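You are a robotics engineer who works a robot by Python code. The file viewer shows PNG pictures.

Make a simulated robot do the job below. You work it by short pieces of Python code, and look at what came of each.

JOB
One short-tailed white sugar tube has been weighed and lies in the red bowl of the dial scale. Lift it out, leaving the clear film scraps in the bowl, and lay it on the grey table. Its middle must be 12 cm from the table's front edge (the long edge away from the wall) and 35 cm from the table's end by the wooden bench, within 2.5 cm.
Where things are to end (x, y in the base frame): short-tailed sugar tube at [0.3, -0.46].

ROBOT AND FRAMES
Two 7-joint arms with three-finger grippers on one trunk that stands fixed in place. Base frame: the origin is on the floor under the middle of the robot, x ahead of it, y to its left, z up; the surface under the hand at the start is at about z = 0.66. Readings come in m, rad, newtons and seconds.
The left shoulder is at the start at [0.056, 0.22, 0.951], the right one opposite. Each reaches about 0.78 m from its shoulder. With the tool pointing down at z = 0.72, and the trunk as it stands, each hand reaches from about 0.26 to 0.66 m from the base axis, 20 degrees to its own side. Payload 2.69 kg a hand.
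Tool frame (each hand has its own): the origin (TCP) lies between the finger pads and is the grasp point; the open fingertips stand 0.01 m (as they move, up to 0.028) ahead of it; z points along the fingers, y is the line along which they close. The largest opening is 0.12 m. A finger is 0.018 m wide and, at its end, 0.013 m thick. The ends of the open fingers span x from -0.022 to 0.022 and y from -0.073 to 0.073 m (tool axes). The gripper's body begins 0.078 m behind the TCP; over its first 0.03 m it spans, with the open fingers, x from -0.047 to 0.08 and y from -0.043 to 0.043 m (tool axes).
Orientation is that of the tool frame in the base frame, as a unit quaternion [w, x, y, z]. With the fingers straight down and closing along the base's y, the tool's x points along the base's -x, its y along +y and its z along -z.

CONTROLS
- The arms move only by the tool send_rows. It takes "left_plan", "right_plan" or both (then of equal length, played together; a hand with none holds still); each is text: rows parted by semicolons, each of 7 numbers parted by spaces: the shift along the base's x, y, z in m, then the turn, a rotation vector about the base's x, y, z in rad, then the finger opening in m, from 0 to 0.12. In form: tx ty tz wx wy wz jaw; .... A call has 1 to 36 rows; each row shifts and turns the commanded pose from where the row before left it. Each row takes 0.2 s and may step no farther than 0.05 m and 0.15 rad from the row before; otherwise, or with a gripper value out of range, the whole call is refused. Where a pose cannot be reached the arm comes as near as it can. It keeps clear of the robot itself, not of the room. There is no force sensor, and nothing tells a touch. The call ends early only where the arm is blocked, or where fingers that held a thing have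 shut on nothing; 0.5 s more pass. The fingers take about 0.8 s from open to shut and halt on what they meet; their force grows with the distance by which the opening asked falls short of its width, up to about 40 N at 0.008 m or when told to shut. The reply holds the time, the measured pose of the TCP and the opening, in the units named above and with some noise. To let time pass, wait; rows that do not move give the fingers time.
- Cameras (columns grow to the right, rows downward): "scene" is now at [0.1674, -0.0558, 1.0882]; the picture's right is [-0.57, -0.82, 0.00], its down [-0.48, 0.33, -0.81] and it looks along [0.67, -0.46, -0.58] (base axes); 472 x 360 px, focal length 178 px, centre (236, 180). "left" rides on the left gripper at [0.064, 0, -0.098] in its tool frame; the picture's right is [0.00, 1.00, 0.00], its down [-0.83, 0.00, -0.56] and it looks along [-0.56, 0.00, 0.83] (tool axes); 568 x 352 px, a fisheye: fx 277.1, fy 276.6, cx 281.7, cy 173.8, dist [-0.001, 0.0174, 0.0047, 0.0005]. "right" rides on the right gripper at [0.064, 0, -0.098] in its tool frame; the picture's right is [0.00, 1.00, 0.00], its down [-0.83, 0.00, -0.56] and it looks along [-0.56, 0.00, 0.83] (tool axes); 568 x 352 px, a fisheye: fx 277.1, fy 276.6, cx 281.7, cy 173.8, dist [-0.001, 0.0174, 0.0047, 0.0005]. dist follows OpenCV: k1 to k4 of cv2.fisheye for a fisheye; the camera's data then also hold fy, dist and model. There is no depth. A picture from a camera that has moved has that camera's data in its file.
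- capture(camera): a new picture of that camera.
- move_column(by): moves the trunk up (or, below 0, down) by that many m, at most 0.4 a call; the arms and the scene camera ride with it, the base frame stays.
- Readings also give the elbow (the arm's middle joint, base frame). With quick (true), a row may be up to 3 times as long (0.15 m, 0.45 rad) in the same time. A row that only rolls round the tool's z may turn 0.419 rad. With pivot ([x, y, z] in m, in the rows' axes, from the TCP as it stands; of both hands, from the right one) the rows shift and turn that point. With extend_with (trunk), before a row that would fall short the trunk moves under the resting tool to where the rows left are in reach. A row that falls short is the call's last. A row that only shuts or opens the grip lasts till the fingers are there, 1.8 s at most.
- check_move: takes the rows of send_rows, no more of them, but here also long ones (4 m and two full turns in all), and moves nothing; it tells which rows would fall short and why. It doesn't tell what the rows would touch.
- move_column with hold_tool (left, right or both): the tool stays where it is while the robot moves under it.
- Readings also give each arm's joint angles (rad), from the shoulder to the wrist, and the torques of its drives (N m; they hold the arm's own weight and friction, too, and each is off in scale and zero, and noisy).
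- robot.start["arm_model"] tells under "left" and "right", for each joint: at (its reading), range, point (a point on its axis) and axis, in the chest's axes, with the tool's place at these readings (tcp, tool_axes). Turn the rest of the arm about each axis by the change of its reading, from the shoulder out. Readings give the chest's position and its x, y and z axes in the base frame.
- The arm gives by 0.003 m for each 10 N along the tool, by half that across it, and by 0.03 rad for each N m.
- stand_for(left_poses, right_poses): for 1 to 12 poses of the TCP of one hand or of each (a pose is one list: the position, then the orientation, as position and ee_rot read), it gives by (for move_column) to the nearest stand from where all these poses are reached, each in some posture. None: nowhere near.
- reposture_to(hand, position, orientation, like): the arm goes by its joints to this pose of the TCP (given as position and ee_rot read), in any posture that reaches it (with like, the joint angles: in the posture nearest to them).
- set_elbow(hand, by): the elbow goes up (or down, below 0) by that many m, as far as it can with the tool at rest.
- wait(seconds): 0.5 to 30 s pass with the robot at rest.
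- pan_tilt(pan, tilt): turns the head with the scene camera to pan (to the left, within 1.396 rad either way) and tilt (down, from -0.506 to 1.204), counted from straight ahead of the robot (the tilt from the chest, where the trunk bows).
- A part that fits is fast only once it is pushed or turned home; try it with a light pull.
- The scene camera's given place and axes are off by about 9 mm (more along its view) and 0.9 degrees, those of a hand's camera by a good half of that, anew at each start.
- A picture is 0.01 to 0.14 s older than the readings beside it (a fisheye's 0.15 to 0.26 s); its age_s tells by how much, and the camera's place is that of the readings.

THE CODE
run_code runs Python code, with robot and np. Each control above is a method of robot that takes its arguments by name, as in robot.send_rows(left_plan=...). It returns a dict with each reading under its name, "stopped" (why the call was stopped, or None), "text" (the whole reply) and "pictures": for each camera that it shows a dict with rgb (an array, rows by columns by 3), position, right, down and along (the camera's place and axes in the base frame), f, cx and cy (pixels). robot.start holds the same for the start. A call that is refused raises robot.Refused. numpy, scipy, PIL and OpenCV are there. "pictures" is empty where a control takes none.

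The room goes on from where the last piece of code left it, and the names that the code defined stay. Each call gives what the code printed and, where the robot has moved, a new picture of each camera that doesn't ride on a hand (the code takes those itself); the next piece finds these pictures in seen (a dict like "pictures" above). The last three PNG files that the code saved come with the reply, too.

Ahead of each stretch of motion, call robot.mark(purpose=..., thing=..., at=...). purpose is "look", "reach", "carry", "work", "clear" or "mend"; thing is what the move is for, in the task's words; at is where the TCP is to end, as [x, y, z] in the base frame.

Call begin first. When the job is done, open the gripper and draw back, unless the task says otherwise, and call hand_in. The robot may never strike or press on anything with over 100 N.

Request:
begin()

```text
The code runs in /workdir/runs/start0.
time: 0.0
left_position: [0.3436, -0.0094, 1.0801]
left_ee_rot: [0.001, -0.001, 1.0, 0.0]
left_gripper_width: 0.12
left_joint angles: [2.96, 0.061, 1.559, 1.105, -0.752, -1.965, 1.211]
left_joint torques: [9.43, 3.85, 2.84, -4.02, 0.12, -0.01, -0.1]
left_elbow: [0.2407, 0.2124, 1.1788]
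right_position: [0.3738, -0.4194, 1.0079]
right_ee_rot: [0.002, 0.0, 1.0, 0.001]
right_gripper_width: 0.1198
right_joint angles: [2.96, -0.202, -1.318, 1.398, 0.716, -1.695, -1.134]
right_joint torques: [10.1, -2.74, -4.13, -4.06, -0.05, 0.03, -0.05]
right_elbow: [0.2444, -0.1902, 1.1715]
trunk travel left (down, up): [-0.323, 0.114]
chest position: [0.0394, 0.0004, 0.9607]
chest axes: [[0.8779, 0.0, -0.4788], [0.0, 1.0, 0.0], [0.4788, 0.0, 0.8779]]
head pan, tilt: [-0.606, 0.623]
at 0 s; pictures: scene
```

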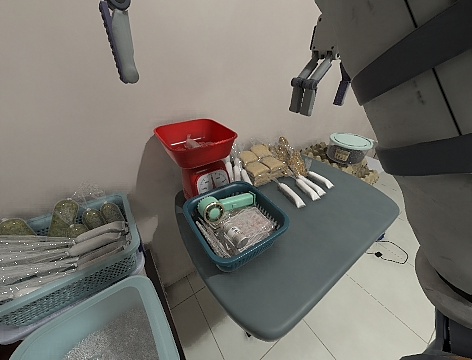

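```python
from PIL import Image
import cv2, json
print(robot.start.keys())
for k,v in robot.start.items():
    if k not in('pictures','text'): print(k, v)
def save(p,name,s=2,crop=None):
    im=Image.fromarray(p['rgb'])
    if crop: im=im.crop(crop)
    im=im.resize((int(im.width*s),int(im.height*s)),Image.LANCZOS); im.save(name)
P={}
for c in ['scene','left','right']:
    r=robot.capture(camera=c); p=r['pictures'][c]; P[c+'0']=p
    print(c,{k:v for k,v in p.items() if k!='rgb'})
    save(p,c+'0.png',3 if c=='scene' else 2.5)
```

```text
dict_keys(['stopped', 'text', 'time', 'left_position', 'left_ee_rot', 'left_gripper_width', 'left_joint angles', 'left_joint torques', 'left_elbow', 'right_position', 'right_ee_rot', 'right_gripper_width', 'right_joint angles', 'right_joint torques', 'right_elbow', 'trunk travel left (down, up)', 'chest position', 'chest axes', 'head pan, tilt', 'pictures', 'arm_model'])
stopped None
time 0.0
left_position [0.3436, -0.0094, 1.0801]
left_ee_rot [0.001, -0.001, 1.0, 0.0]
left_gripper_width 0.12
left_joint angles [2.96, 0.061, 1.559, 1.105, -0.752, -1.965, 1.211]
left_joint torques [9.43, 3.85, 2.84, -4.02, 0.12, -0.01, -0.1]
left_elbow [0.2407, 0.2124, 1.1788]
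right_position [0.3738, -0.4194, 1.0079]
right_ee_rot [0.002, 0.0, 1.0, 0.001]
right_gripper_width 0.1198
right_joint angles [2.96, -0.202, -1.318, 1.398, 0.716, -1.695, -1.134]
right_joint torques [10.1, -2.74, -4.13, -4.06, -0.05, 0.03, -0.05]
right_elbow [0.2444, -0.1902, 1.1715]
trunk travel left (down, up) [-0.323, 0.114]
chest position [0.0394, 0.0004, 0.9607]
chest axes [[0.8779, 0.0, -0.4788], [0.0, 1.0, 0.0], [0.4788, 0.0, 0.8779]]
head pan, tilt [-0.606, 0.623]
arm_model {'left': {'at': [2.96008, 0.06144, 1.55823, 1.10462, -0.75189, -1.96437, 1.21073], 'range': [[-1.15192, 2.96706], [-0.40143, 2.56563], [-2.56563, 2.56563], [0.03491, 2.51327], [-2.86234, 2.86234], [-2.00713, 2.00713], [-3.00197, 3.00197]], 'point': [[0.02, 0.1542, 0.0], [0.02, 0.2202, 0.0], [0.0357, 0.2256, 0.0858], [0.0732, 0.2098, 0.2875], [0.0862, 0.1498, 0.354], [0.1048, -0.0081, 0.4442], [0.1312, -0.0082, 0.3959]], 'axis': [[0.0, -1.0, 0.0], [-0.9836, 0.0, 0.1806], [-0.1803, -0.0614, -0.9817], [0.9833, 0.0125, -0.1813], [-0.1019, 0.8639, -0.4932], [-0.821, -0.353, -0.4486], [-0.4796, 0.0004, 0.8775]], 'slides': [False, False, False, False, False, False, False], 'tcp': [0.2105, -0.0082, 0.2508], 'tool_axes': [[-0.8775, -0.0006, -0.4796], [-0.0004, 1.0, -0.0007], [0.4796, -0.0004, -0.8775]]}, 'right': {'at': [2.96008, -0.20246, -1.31737, 1.39731, 0.71489, -1.69454, -1.13481], 'range': [[-1.15192, 2.96706], [-0.40143, 2.56563], [-2.56563, 2.56563], [0.03491, 2.51327], [-2.86234, 2.86234], [-2.00713, 2.00713], [-3.00197, 3.00197]], 'point': [[0.02, -0.1542, 0.0], [0.02, -0.2202, 0.0], [0.0355, -0.2027, 0.0842], [0.0795, -0.1885, 0.2847], [0.1095, -0.2557, 0.3375], [0.1658, -0.42, 0.3942], [0.1923, -0.4201, 0.346]], 'axis': [[0.0, -1.0, 0.0], [0.9836, 0.0, -0.1806], [0.1769, 0.2011, 0.9635], [0.9431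, 0.2455, -0.2244], [0.308, -0.8994, 0.3102], [-0.7945, -0.4225, -0.4361], [0.4813, -0.0002, -0.8766]], 'slides': [False, False, False, False, False, False, False], 'tcp': [0.2719, -0.4201, 0.201], 'tool_axes': [[-0.8766, -0.0002, -0.4813], [-0.0001, 1.0, -0.0003], [0.4813, -0.0002, -0.8766]]}}
scene {'position': array([ 0.1674, -0.0558,  1.0882]), 'right': array([-0.5695, -0.822 ,  0.    ]), 'down': array([-0.48  ,  0.3326, -0.8118]), 'along': array([ 0.6672, -0.4623, -0.584 ]), 'f': 178.1, 'cx': 236.0, 'cy': 180.0, 'age_s': 0.099}
left {'position': array([ 0.2796, -0.0081,  1.1788]), 'right': array([ 4.8e-03,  1.0e+00, -4.0e-04]), 'down': array([ 0.8311, -0.0038,  0.556 ]), 'along': array([ 0.556 , -0.003 , -0.8311]), 'f': 277.1, 'cx': 281.7, 'cy': 173.8, 'fy': 276.6, 'dist': array([-0.001 ,  0.0174,  0.0047,  0.0005]), 'model': 'fisheye', 'age_s': 0.233}
right {'position': array([ 0.31  , -0.4205,  1.105 ]), 'right': array([-5.5e-03,  1.0e+00, -1.0e-04]), 'down': array([0.8299, 0.0045, 0.5579]), 'along': array([ 0.5579,  0.0031, -0.8299]), 'f': 277.1, 'cx': 281.7, 'cy': 173.8, 'fy': 276.6, 'dist': array([-0.001 ,  0.0174,  0.0047,  0.0005]), 'model': 'fisheye', 'age_s': 0.162}
at 0 s; pictures: scene0.png, left0.png, right0.png
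```

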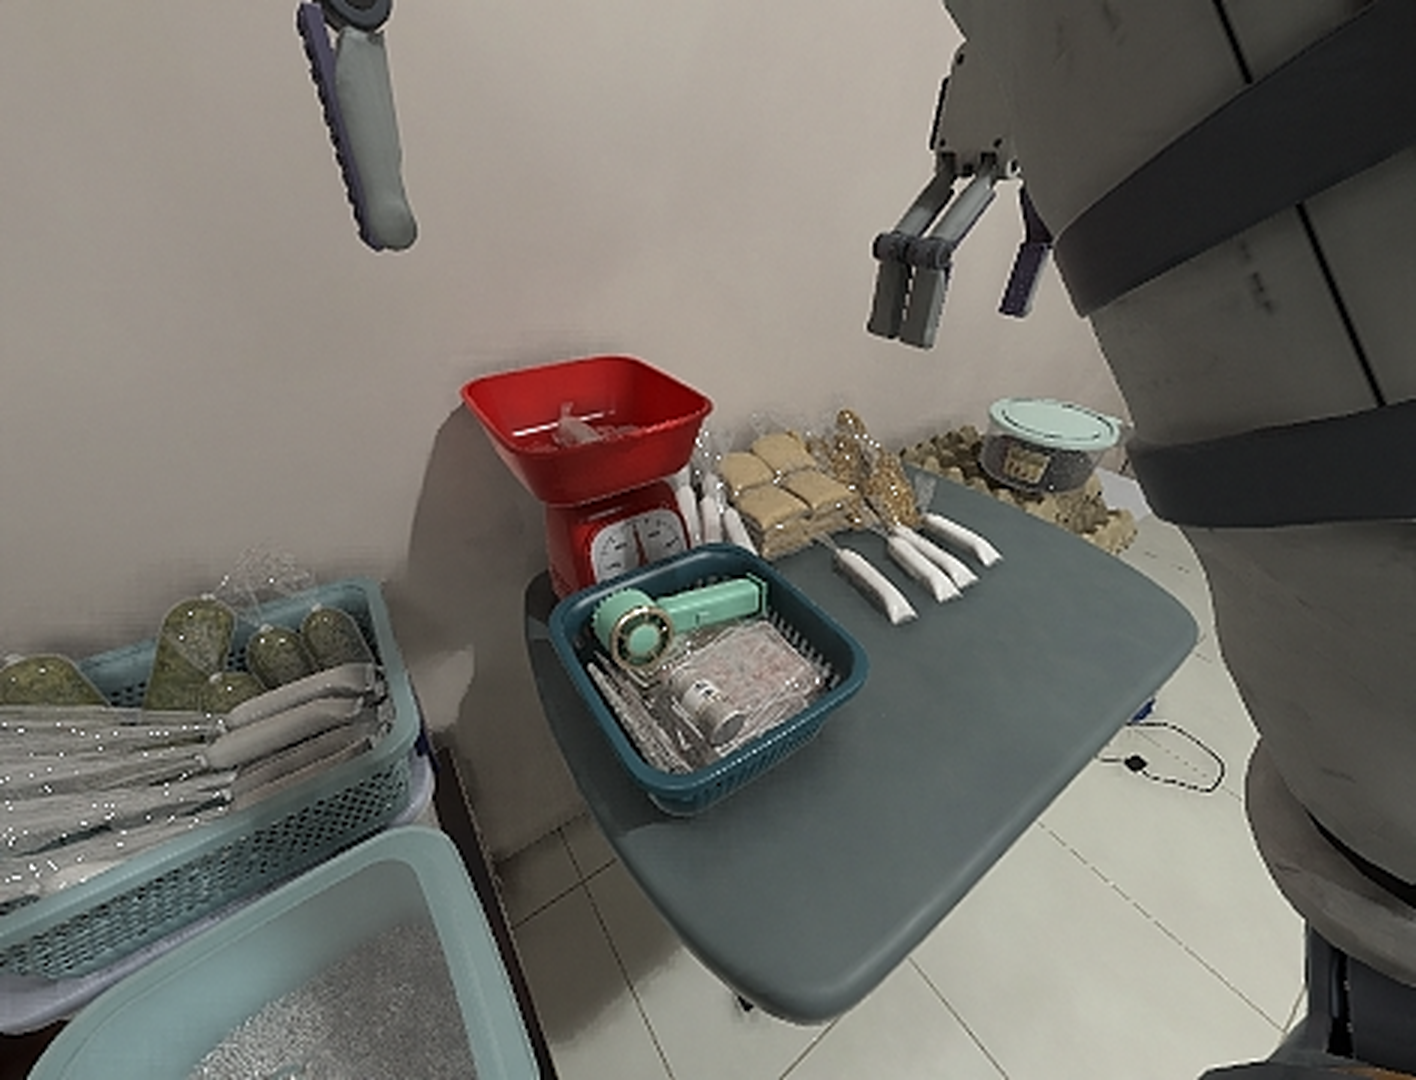

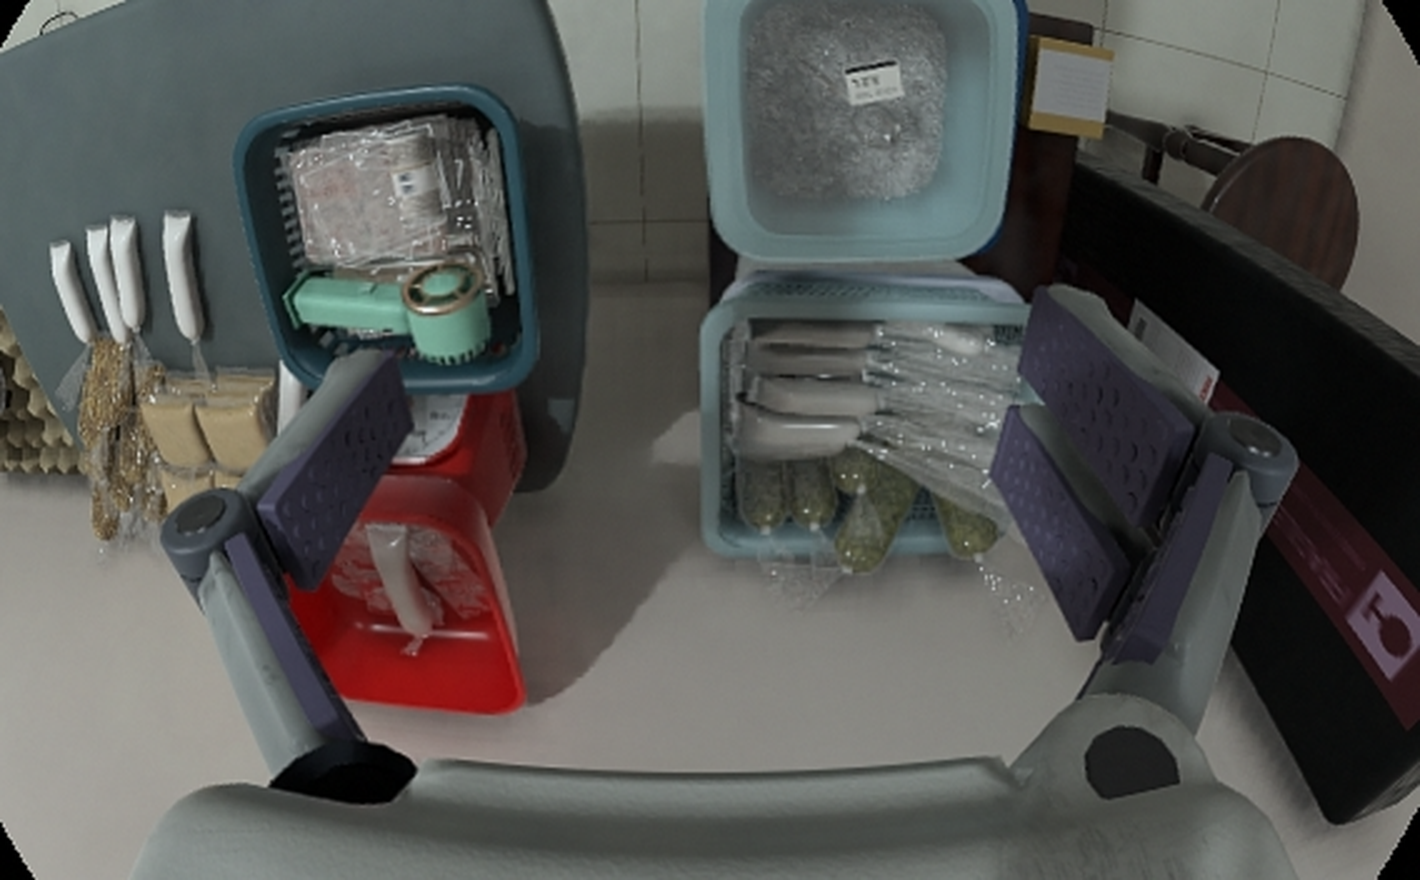

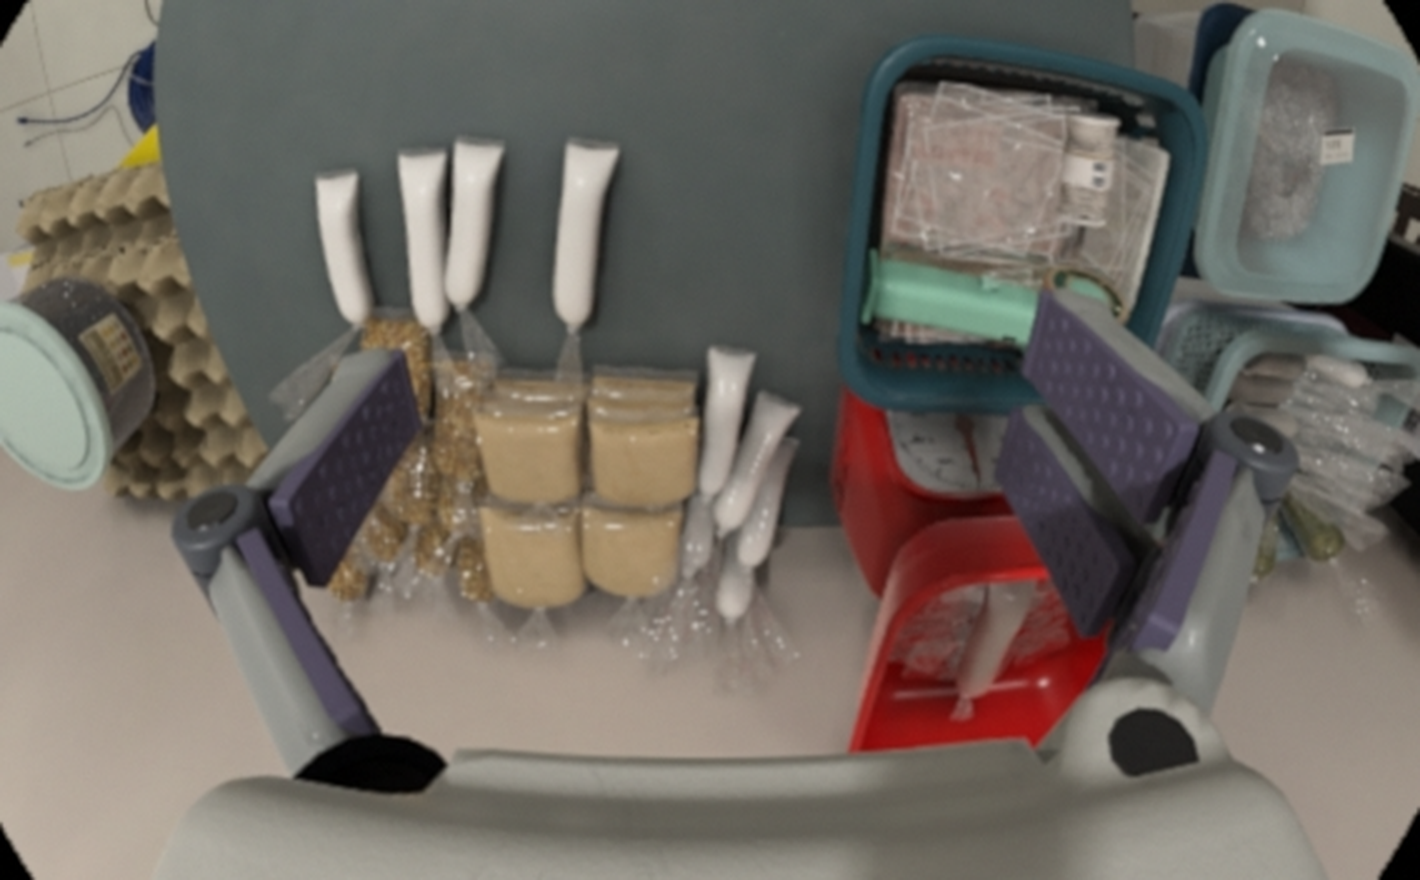

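```python
from scipy.spatial.transform import Rotation as Rot
from PIL import ImageDraw
def ray(p,u,v):
    if p.get('model')=='fisheye':
        K=np.array([[p['f'],0,p['cx']],[0,p['fy'],p['cy']],[0,0,1]])
        xy=cv2.fisheye.undistortPoints(np.array([[[u,v]]],float),K,np.array(p['dist'],float))[0,0]
    else: xy=[(u-p['cx'])/p['f'],(v-p['cy'])/p['f']]
    d=xy[0]*np.array(p['right'])+xy[1]*np.array(p['down'])+np.array(p['along'])
    return np.array(p['position']),d/np.linalg.norm(d)
def proj(p,X):
    d=np.array(X,float)-p['position']; c=np.array([d@p['right'],d@p['down'],d@p['along']])
    if p.get('model')=='fisheye':
        r=np.hypot(c[0],c[1]); th=np.arctan2(r,c[2]); k=p['dist']
        td=th*(1+k[0]*th**2+k[1]*th**4+k[2]*th**6+k[3]*th**8)
        return np.array([p['cx']+p['f']*td*c[0]/max(r,1e-9),p['cy']+p['fy']*td*c[1]/max(r,1e-9)])
    return np.array([p['cx']+p['f']*c[0]/c[2],p['cy']+p['f']*c[1]/c[2]])
def onz(p,u,v,z):
    o,d=ray(p,u,v); return o+d*(z-o[2])/d[2]
def tri(obs):
    A=np.zeros((3,3));b=np.zeros(3)
    for p,u,v in obs:
        o,d=ray(p,u,v);M=np.eye(3)-np.outer(d,d);A+=M;b+=M@o
    X=np.linalg.solve(A,b)
    return X,[np.round(proj(p,X)-[u,v],1) for p,u,v in obs]
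def zoom(p,name,crop,s=8,step=10,gamma=1.0):
    a=p['rgb'].astype(float)/255
    a=(a**gamma*255).astype(np.uint8)
    im=Image.fromarray(a).crop(crop); im=im.resize((im.width*s,im.height*s),Image.BICUBIC)
    d=ImageDraw.Draw(im)
    for u in range((crop[0]//step+1)*step,crop[2],step):
        x=(u-crop[0]+.5)*s; d.line([x,0,x,8],fill='yellow'); d.text((x+2,8),str(u),fill='yellow')
    for v in range((crop[1]//step+1)*step,crop[3],step):
        y=(v-crop[1]+.5)*s; d.line([0,y,8,y],fill='yellow'); d.text((10,y-4),str(v),fill='yellow')
    for u in range((crop[0]//step+1)*step,crop[2],step):
        for v in range((crop[1]//step+1)*step,crop[3],step):
            x=(u-crop[0]+.5)*s;y=(v-crop[1]+.5)*s; d.ellipse([x-1,y-1,x+1,y+1],fill='yellow')
    im.save(name)
def avg(c,n=6):
    ps=[robot.capture(camera=c)['pictures'][c] for _ in range(n)]
    p=dict(ps[-1]); p['rgb']=np.mean([q['rgb'] for q in ps],0).round().astype(np.uint8)
    for k in ['position','right','down','along']: p[k]=np.mean([q[k] for q in ps],0)
    return p
for c in ['scene','left','right']: P[c+'0']=avg(c)
zoom(P['scene0'],'a.png',(145,105,255,205),9)
zoom(P['left0'],'b.png',(110,180,220,295),9)
zoom(P['right0'],'c.png',(335,195,450,305),9)
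```

```text
at 0 s; pictures: a.png, b.png, c.png
```

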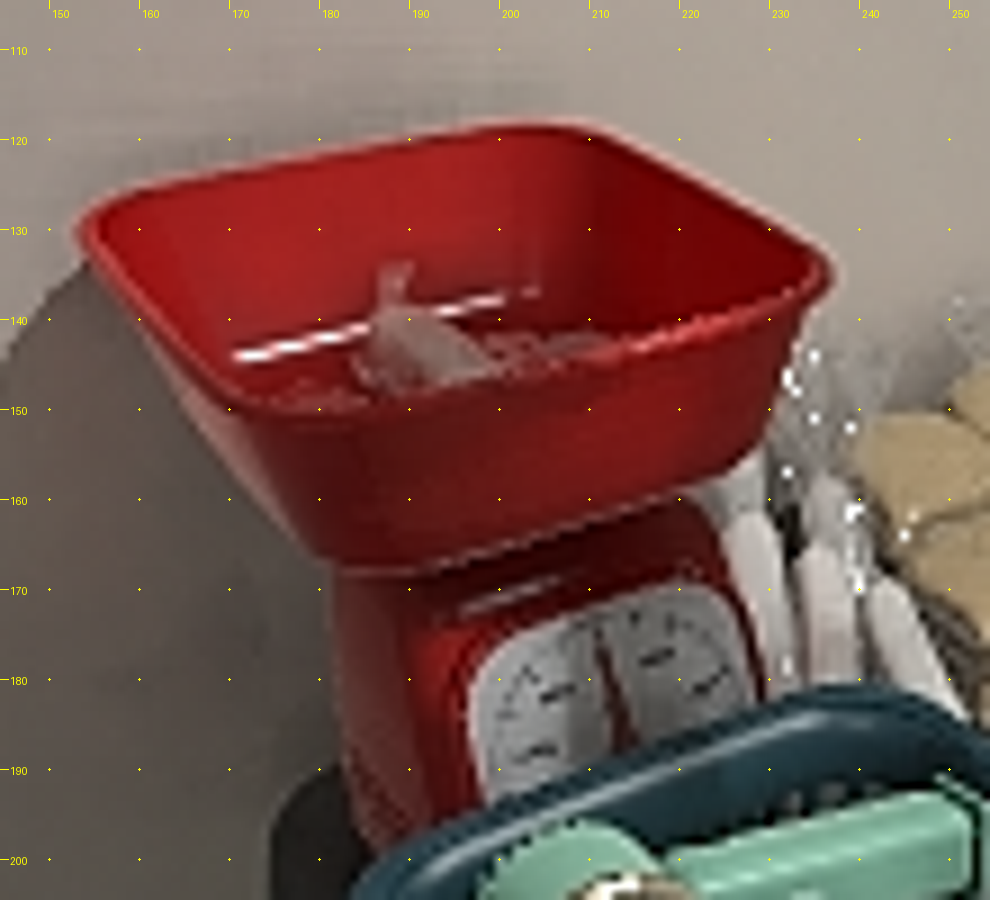

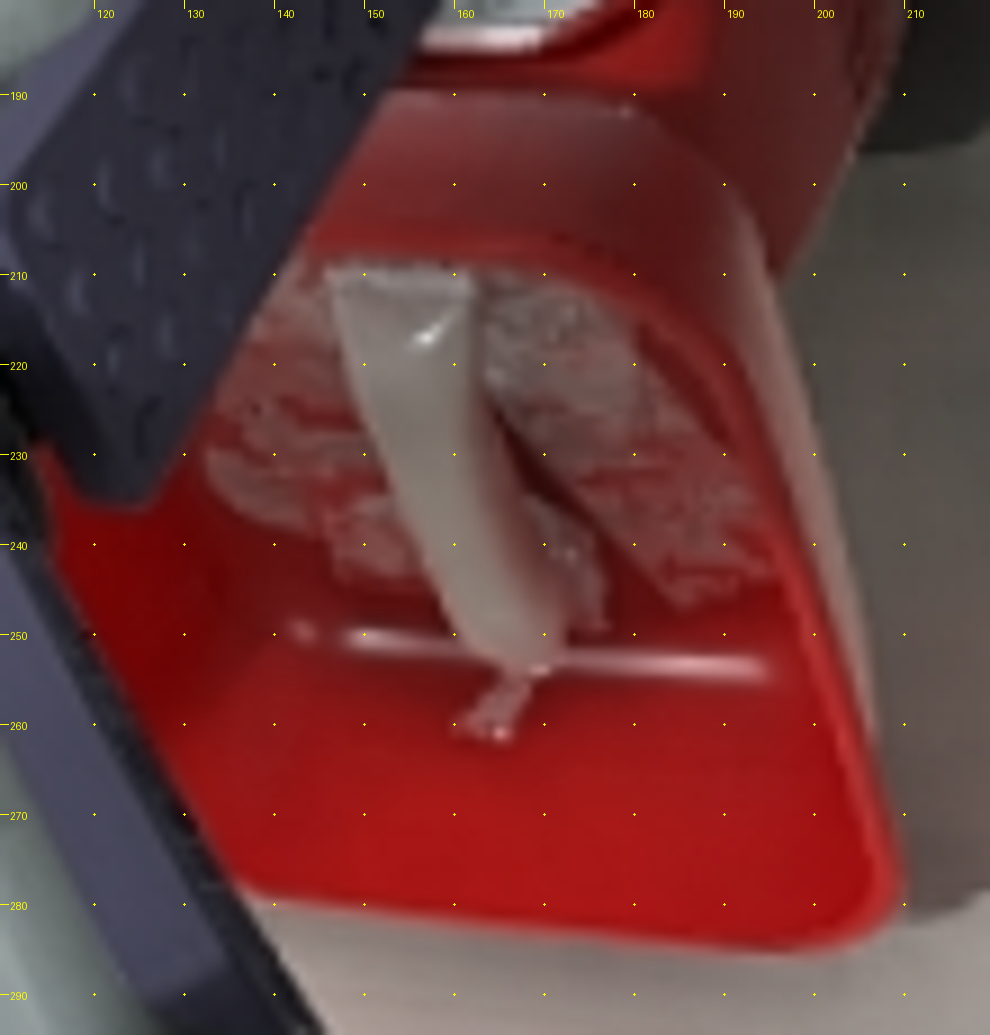

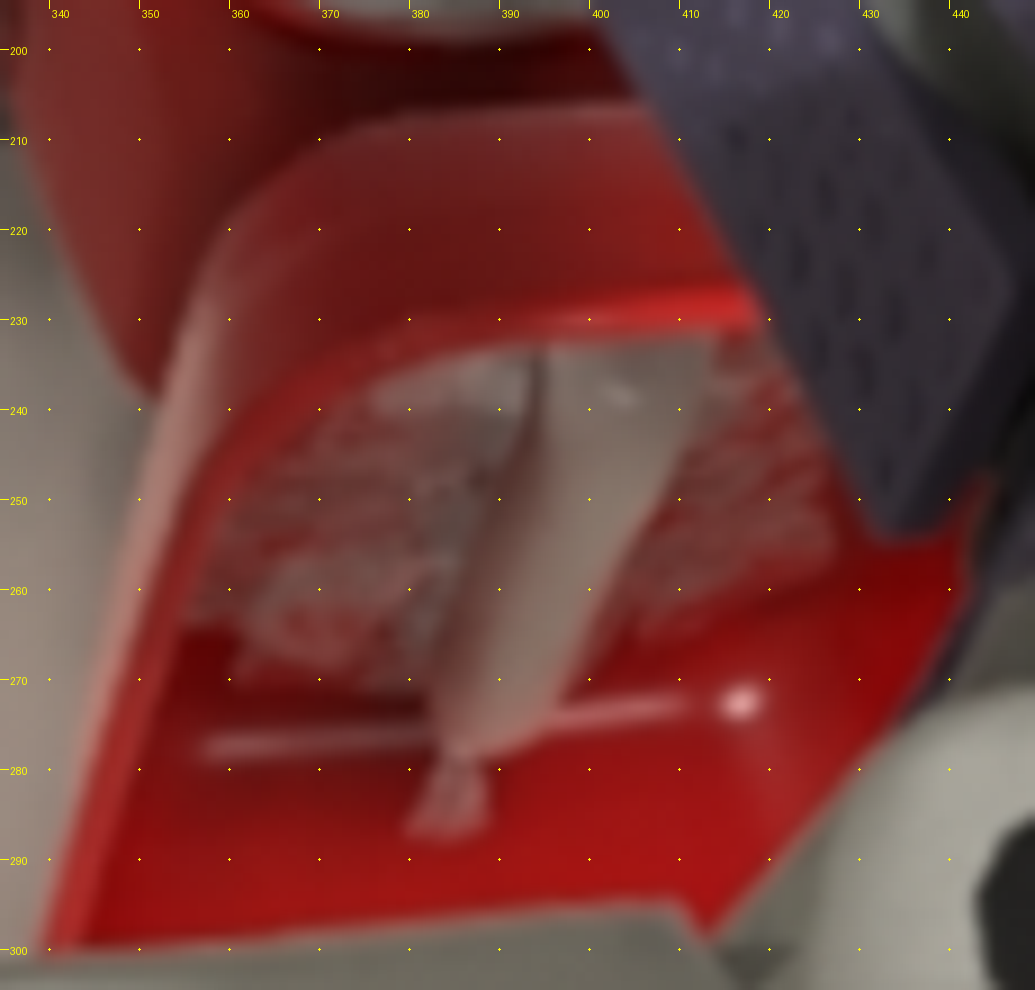

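```python
S,L,R=P['scene0'],P['left0'],P['right0']
print('neck',tri([(S,187.5,139),(L,167,254.5),(R,386,279)]))
print('neck LR',tri([(L,167,254.5),(R,386,279)]))
print('tail',tri([(S,188.7,134),(L,163.5,260.5),(R,384,287)]))
print('seal corner +y',tri([(L,162,210),(R,414,232)]))
print('seal corner -y',tri([(L,146,210),(R,394.5,233)]))
# table tube corners
print('tbl tube',tri([(S,893/3-.33,624/3-.33),(L,191/2.5-.3,211/2.5-.3),(R,620/2.5-.3,145/2.5-.3)]))
print('tbl tube',tri([(S,917/3-.33,615/3-.33),(L,163/2.5-.3,212/2.5-.3),(R,567/2.5-.3,141/2.5-.3)]))
print('tbl tube neck',tri([(S,838/3-.33,550/3-.33),(L,196/2.5-.3,343/2.5-.3),(R,573/2.5-.3,328/2.5-.3)]))
print('tbl tube neck',tri([(L,196/2.5-.3,343/2.5-.3),(R,573/2.5-.3,328/2.5-.3)]))
def ortho(p,z,x0,x1,y0,y1,res=0.0005):
    xs=np.arange(x1,x0,-res);ys=np.arange(y1,y0,-res)
    X,Y=np.meshgrid(xs,ys,indexing='ij')
    D=np.stack([X,Y,np.full_like(X,z)],-1)-p['position']
    c0,c1,c2=D@p['right'],D@p['down'],D@p['along']
    if p.get('model')=='fisheye':
        r=np.hypot(c0,c1);th=np.arctan2(r,c2);k=p['dist'];td=th*(1+k[0]*th**2+k[1]*th**4+k[2]*th**6+k[3]*th**8)
        u=p['cx']+p['f']*td*c0/r;v=p['cy']+p['fy']*td*c1/r
    else: u=p['cx']+p['f']*c0/c2;v=p['cy']+p['f']*c1/c2
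    im=Image.fromarray(cv2.remap(p['rgb'],u.astype(np.float32),v.astype(np.float32),cv2.INTER_CUBIC))
    return im
def grid(im,x0,x1,y0,y1,res,st):
    d=ImageDraw.Draw(im)
    for x in np.arange(np.ceil(x0/st)*st,x1,st):
        r=(x1-x)/res; d.text((2,r-5),'%.2f'%x,fill='yellow')
        for y in np.arange(np.ceil(y0/st)*st,y1,st):
            c=(y1-y)/res; d.ellipse([c-1,r-1,c+1,r+1],fill='yellow')
    for y in np.arange(np.ceil(y0/st)*st,y1,st):
        c=(y1-y)/res; d.text((c-12,2),'%.2f'%y,fill='yellow')
    return im
def multi(ps,z,box,res,st,name):
    ims=[grid(ortho(p,z,*box,res),*box,res,st) for p in ps]
    W=Image.new('RGB',(sum(i.width for i in ims),ims[0].height));x=0
    for i in ims: W.paste(i,(x,0));x+=i.width
    W.save(name)
multi([S],0.66,(0.1,0.8,-0.9,0.0),0.001,0.05,'a.png')
multi([S,L,R],0.86,(0.48,0.78,-0.36,-0.1),0.0005,0.02,'b.png')
```

```text
neck (array([ 0.69554789, -0.23829843,  0.85436759]), [array([1.7, 2.4]), array([-0.2,  2.9]), array([1.9, 1.3])])
neck LR (array([ 0.6959902 , -0.24005804,  0.84891012]), [array([-0.2,  0.9]), array([ 0.1, -1. ])])
tail (array([ 0.69912798, -0.24455065,  0.86788068]), [array([1.2, 2.6]), array([-0.9,  2.9]), array([1.8, 1.2])])
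seal corner +y (array([ 0.5878134 , -0.22117316,  0.83886211]), [array([-0.3,  2.3]), array([ 0.2, -2.7])])
seal corner -y (array([ 0.58818503, -0.25401178,  0.83906768]), [array([-0.2,  1.9]), array([ 0.2, -2.3])])
tbl tube (array([ 0.38822217, -0.46773435,  0.66896822]), [array([3.7, 2.1]), array([0.1, 4.1]), array([3.4, 1.7])])
tbl tube (array([ 0.38350103, -0.50154171,  0.66949842]), [array([3.5, 1.7]), array([0.4, 3.8]), array([3.1, 1.2])])
tbl tube neck (array([ 0.51329091, -0.50568641,  0.67677075]), [array([2.3, 1.8]), array([-0.4,  2.8]), array([2.7, 2. ])])
tbl tube neck (array([ 0.51231481, -0.51205215,  0.66649119]), [array([-0. ,  0.7]), array([ 0., -1.])])
at 0 s; pictures: a.png, b.png
```

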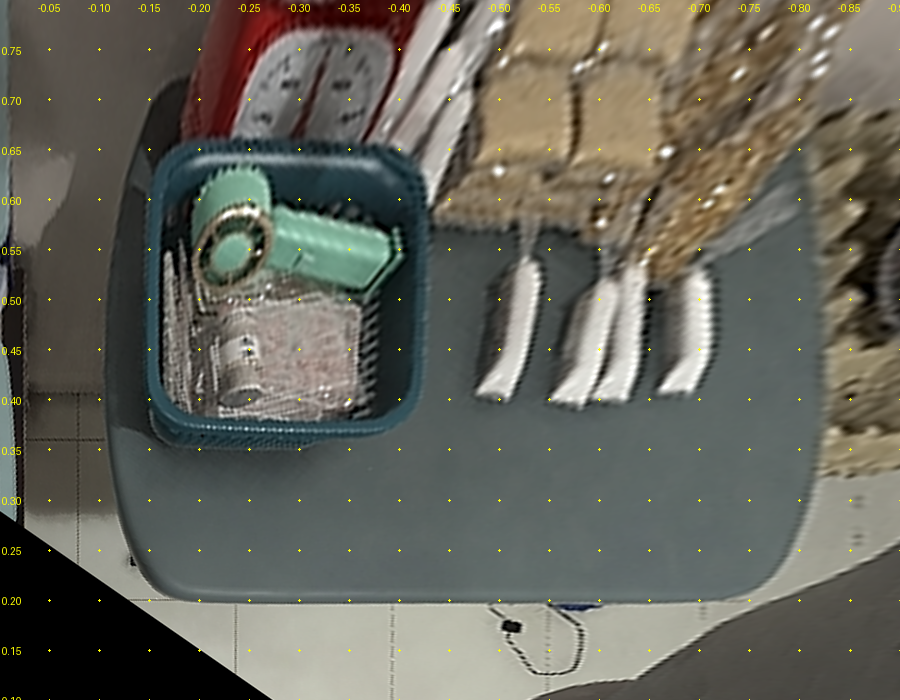

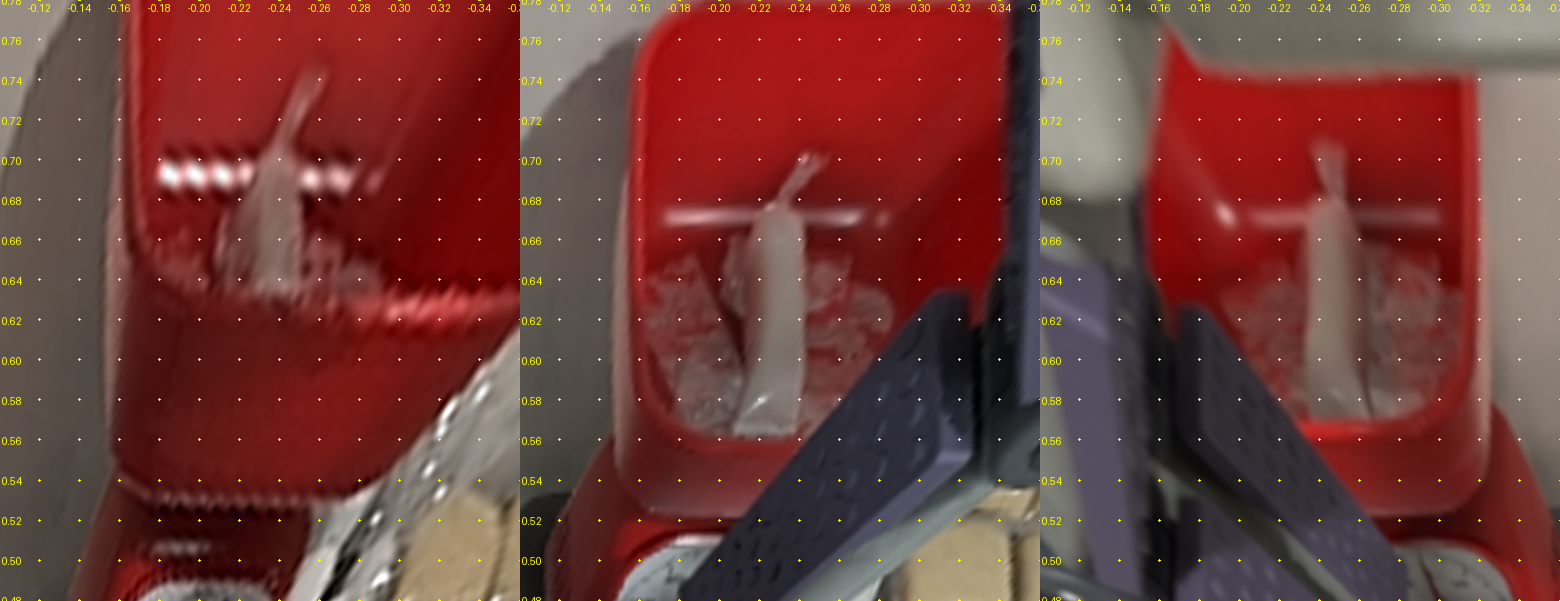

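```python
multi([S,L,R],0.89,(0.48,0.78,-0.36,-0.1),0.0005,0.02,'a.png')
multi([S,L,R],0.842,(0.48,0.78,-0.36,-0.1),0.0005,0.02,'b.png')
multi([L,R],0.66,(0.2,0.8,-0.85,-0.05),0.001,0.05,'c.png')
def q_of(Rm):
    x,y,z,w=Rm.as_quat(); return [w,x,y,z]
def R_of(q): return Rot.from_quat([q[1],q[2],q[3],q[0]])
R0=Rot.from_matrix(np.diag([-1,1,-1.]))
for tilt in [0,10,20,30]:
    Rg=Rot.from_rotvec([0,-np.radians(tilt),0])*R0
    pose=[0.63,-0.24,0.845]+q_of(Rg)
    pose2=[0.60,-0.24,0.96]+q_of(Rg)
    pl=[0.30,-0.46,0.675]+q_of(Rg)
    print(tilt,Rg.as_matrix()[:,2].round(2))
    for ps in ([pose],[pose,pose2],[pl],[pose,pose2,pl]):
        print('   ',robot.stand_for(right_poses=ps)['text'])
```

```text
0 [ 0.  0. -1.]
    by: None
    by: None
    by: 0.0
    by: None
10 [ 0.17  0.   -0.98]
    by: None
    by: None
    by: 0.0
    by: None
20 [ 0.34  0.   -0.94]
    by: 0.0
    by: 0.0
    by: 0.0
    by: 0.0
30 [ 0.5   0.   -0.87]
    by: 0.0
    by: 0.0
    by: 0.0
    by: 0.0
at 0 s; pictures: scene, a.png, b.png, c.png
```

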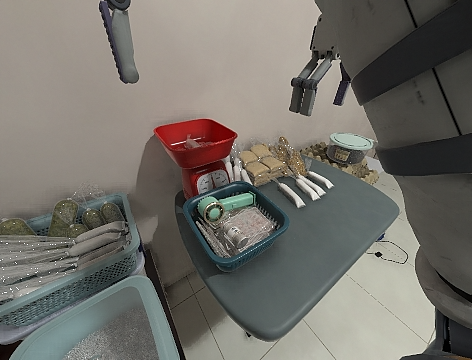

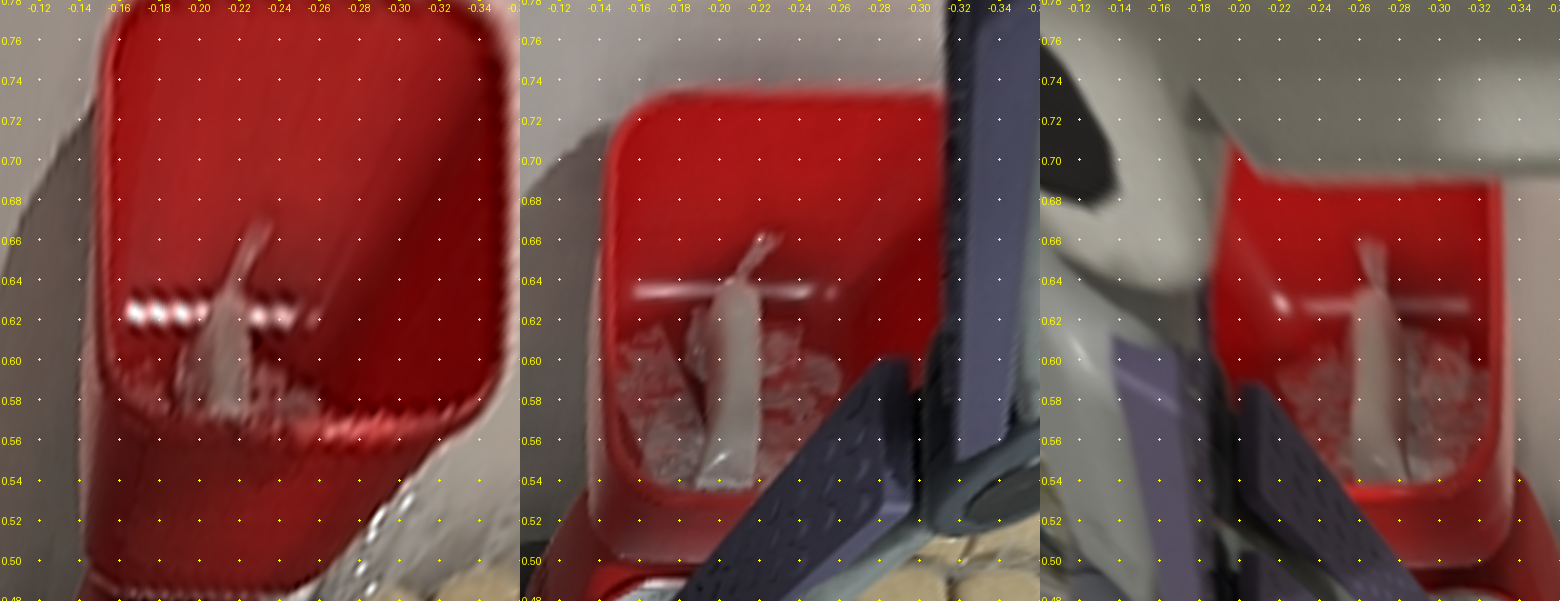

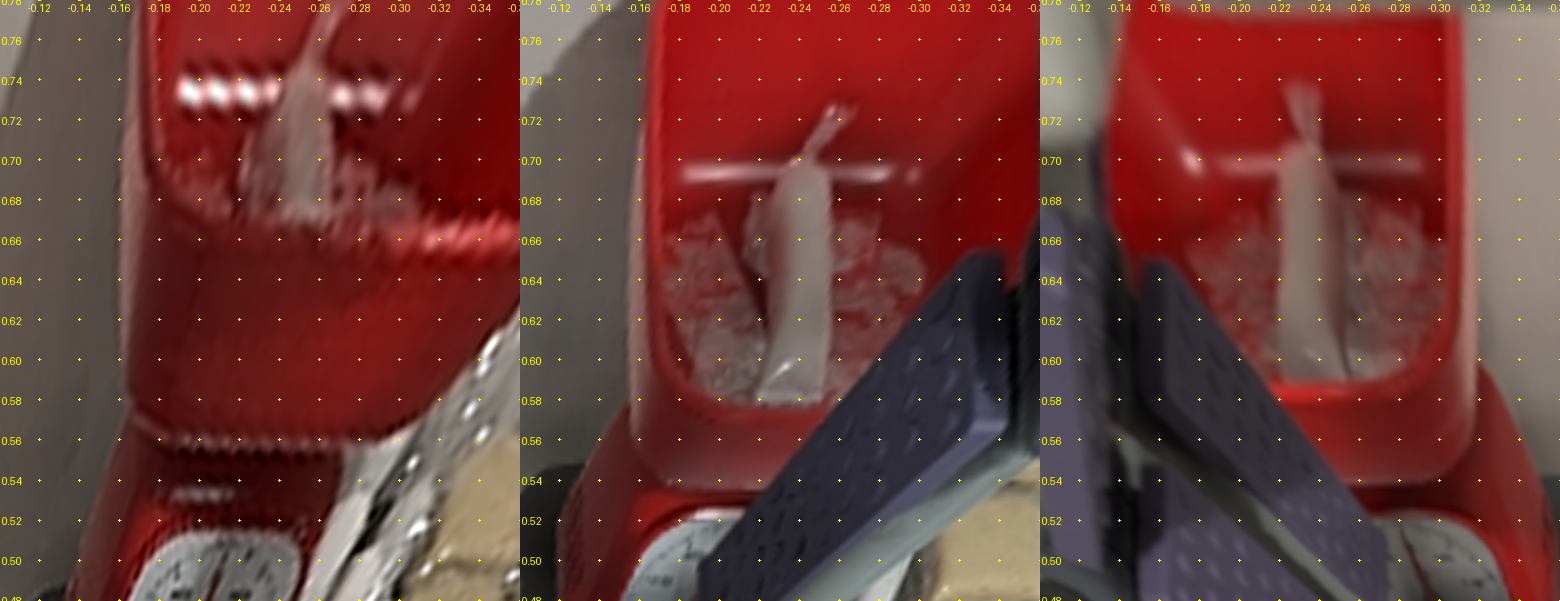

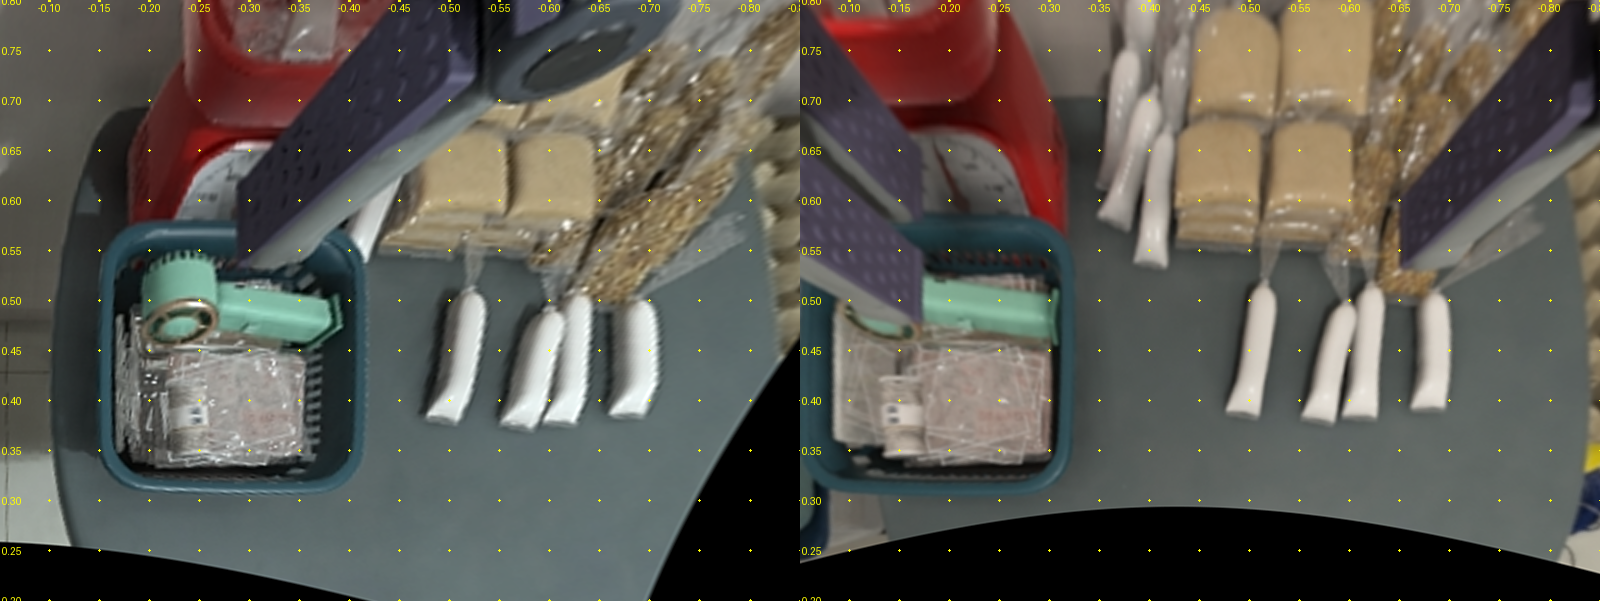

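```python
def Rt(tilt,yaw=0): return Rot.from_rotvec([0,0,np.radians(yaw)])*Rot.from_rotvec([0,-np.radians(tilt),0])*R0
def row(d,w,j): return ' '.join('%.5f'%v for v in list(d)+list(w)+[j])
p0=np.array(robot.start['right_position']);Rs=R_of(robot.start['right_ee_rot'])
for tilt in [8,11,14,17,20]:
    Rg=Rt(tilt)
    pts=[np.array([0.56,-0.24,0.98]),np.array([0.605,-0.24,0.92]),np.array([0.622,-0.24,0.865])]
    rows=[row(pts[0]-p0,(Rg*Rs.inv()).as_rotvec(),0.06)]+[row(pts[i+1]-pts[i],[0,0,0],0.06) for i in range(2)]
    print(tilt,robot.check_move(right_plan=';'.join(rows))['text'])
```

```text
8 every row is in reach
11 every row is in reach
14 every row is in reach
17 every row is in reach
20 every row is in reach
at 0 s; pictures: scene
```

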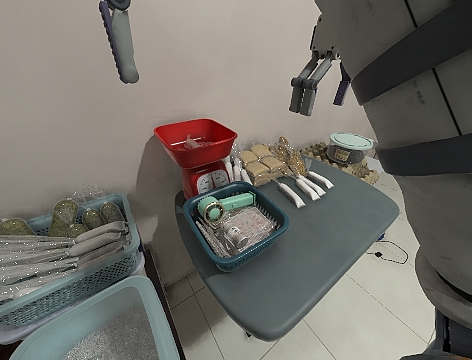

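```python
for tilt in [0,4,8,12]:
  for gx in [0.625,0.635,0.645]:
    Rg=Rt(tilt); z=Rg.as_matrix()[:,2]; g=np.array([gx,-0.24,0.86])
    pts=[np.array([0.57,-0.24,0.98]),g-0.07*z,g,g-0.10*z,np.array([0.42,-0.42,0.93]),np.array([0.30,-0.46,0.76]),np.array([0.30,-0.46,0.69])]
    rows=[row(pts[0]-p0,(Rg*Rs.inv()).as_rotvec(),0.06)]+[row(pts[i+1]-pts[i],[0,0,0],0.06) for i in range(len(pts)-1)]
    print(tilt,gx,robot.check_move(right_plan=';'.join(rows))['text'][:300])
```

```text
0 0.625 right hand would fall short: row 1, 2, 3, 4, 5 (row 1: the arm is stretched; short by 0.011 m and 0.0 rad; another posture of the arm reaches the last pose; with extend_with the robot looks for a place from which the rows are in reach)
0 0.635 right hand would fall short: row 1, 2, 3, 4, 5 (row 1: the arm is stretched; short by 0.011 m and 0.0 rad; another posture of the arm reaches the last pose; with extend_with the robot looks for a place from which the rows are in reach)
0 0.645 right hand would fall short: row 1, 2, 3, 4, 5 (row 1: the arm is stretched; short by 0.011 m and 0.0 rad; another posture of the arm reaches the last pose; with extend_with the robot looks for a place from which the rows are in reach)
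4 0.625 right hand would fall short: row 2, 3, 4 (row 2: the arm is stretched; short by 0.05 m and 0.0 rad; another posture of the arm reaches the last pose; with extend_with the robot looks for a place from which the rows are in reach)
4 0.635 right hand would fall short: row 2, 3, 4, 5 (row 2: the arm is stretched; short by 0.06 m and 0.0 rad; another posture of the arm reaches the last pose; with extend_with the robot looks for a place from which the rows are in reach)
4 0.645 right hand would fall short: row 2, 3, 4, 5 (row 2: the arm is stretched; short by 0.072 m and 0.0 rad; another posture of the arm reaches the last pose; with extend_with the robot looks for a place from which the rows are in reach)
8 0.625 right hand would fall short: row 4 (row 4: the arm is stretched; short by 0.025 m and 0.0 rad; another posture of the arm reaches the last pose; with extend_with the robot looks for a place from which the rows are in reach)
8 0.635 right hand would fall short: row 2, 3, 4 (row 2: the arm is stretched; short by 0.02 m and 0.0 rad; another posture of the arm reaches the last pose; with extend_with the robot looks for a place from which the rows are in reach)
8 0.645 right hand would fall short: row 2, 3, 4 (row 2: the arm is stretched; short by 0.037 m and 0.0 rad; another posture of the arm reaches the last pose; with extend_with the robot looks for a place from which the rows are in reach)
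12 0.625 every row is in reach
12 0.635 every row is in reach
12 0.645 right hand would fall short: row 4 (row 4: the arm is stretched; short by 0.013 m and 0.0 rad; another posture of the arm reaches the last pose; with extend_with the robot looks for a place from which the rows are in reach)
at 0 s; pictures: scene
```

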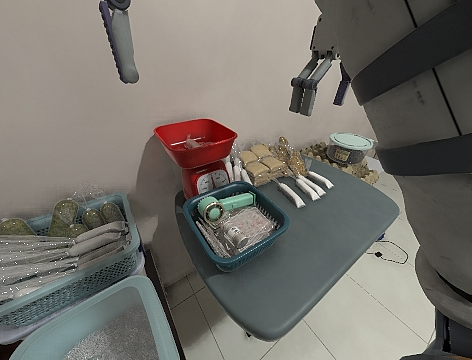

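```python
from scipy.interpolate import CubicSpline
cmd={'p':p0.copy(),'R':Rs,'j':0.12}
def plan(pts,Rg=None,j=None,n=10,ease=True,jfrac=1.0):
    pts=np.array([cmd['p']]+[np.array(q,float) for q in pts])
    s=np.r_[0,np.cumsum(np.linalg.norm(np.diff(pts,axis=0),axis=1))]; s/=s[-1]
    cs=CubicSpline(s,pts,bc_type='natural')
    t=np.linspace(0,1,n+1); u=0.35*t+0.65*(3*t**2-2*t**3) if ease else t
    X=cs(u); Rg=cmd['R'] if Rg is None else Rg; j=cmd['j'] if j is None else j
    w=(Rg*cmd['R'].inv()).as_rotvec()
    rows=[row(X[i+1]-X[i],w*(u[i+1]-u[i]),cmd['j']+(j-cmd['j'])*min(1,t[i+1]/jfrac)) for i in range(n)]
    return ';'.join(rows),dict(p=X[-1],R=Rg,j=j),X
def go(*a,**k):
    rows,new,X=plan(*a,**k)
    c=robot.check_move(right_plan=rows)['text']
    if 'every row is in reach' not in c: print('NOT MOVED',c); return None
    r=robot.send_rows(right_plan=rows); cmd.update(new)
    print(r['stopped'],r['time'],r['right_position'],r['right_ee_rot'],r['right_gripper_width'],r['right_joint angles'],r['right_joint torques'],r['chest position'])
    return r
Rg=Rt(13); zt=Rg.as_matrix()[:,2]
g=np.array([0.63,-0.239,0.865]); pre=g-0.09*zt
robot.mark(purpose='reach',thing='short-tailed sugar tube',at=list(g))
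r=go([[0.52,-0.285,0.995],pre],Rg,0.052,n=11)
P['r1']=avg('right');P['l1']=avg('left');P['s1']=avg('scene')
save(P['r1'],'a.png',2.5); zoom(P['l1'],'b.png',(90,180,220,310),8); zoom(P['s1'],'c.png',(135,50,265,180),8)
```

```text
None 2.8 [0.6087, -0.2399, 0.9517] [0.112, 0.001, 0.994, -0.002] 0.0514 [2.597, -0.255, -1.157, 0.651, 1.126, -1.609, -0.344] [16.13, -0.65, -3.82, -2.35, 0.17, 0.41, -0.01] [0.0393, 0.0003, 0.9611]
at 3 s; pictures: scene, a.png, b.png, c.png
```

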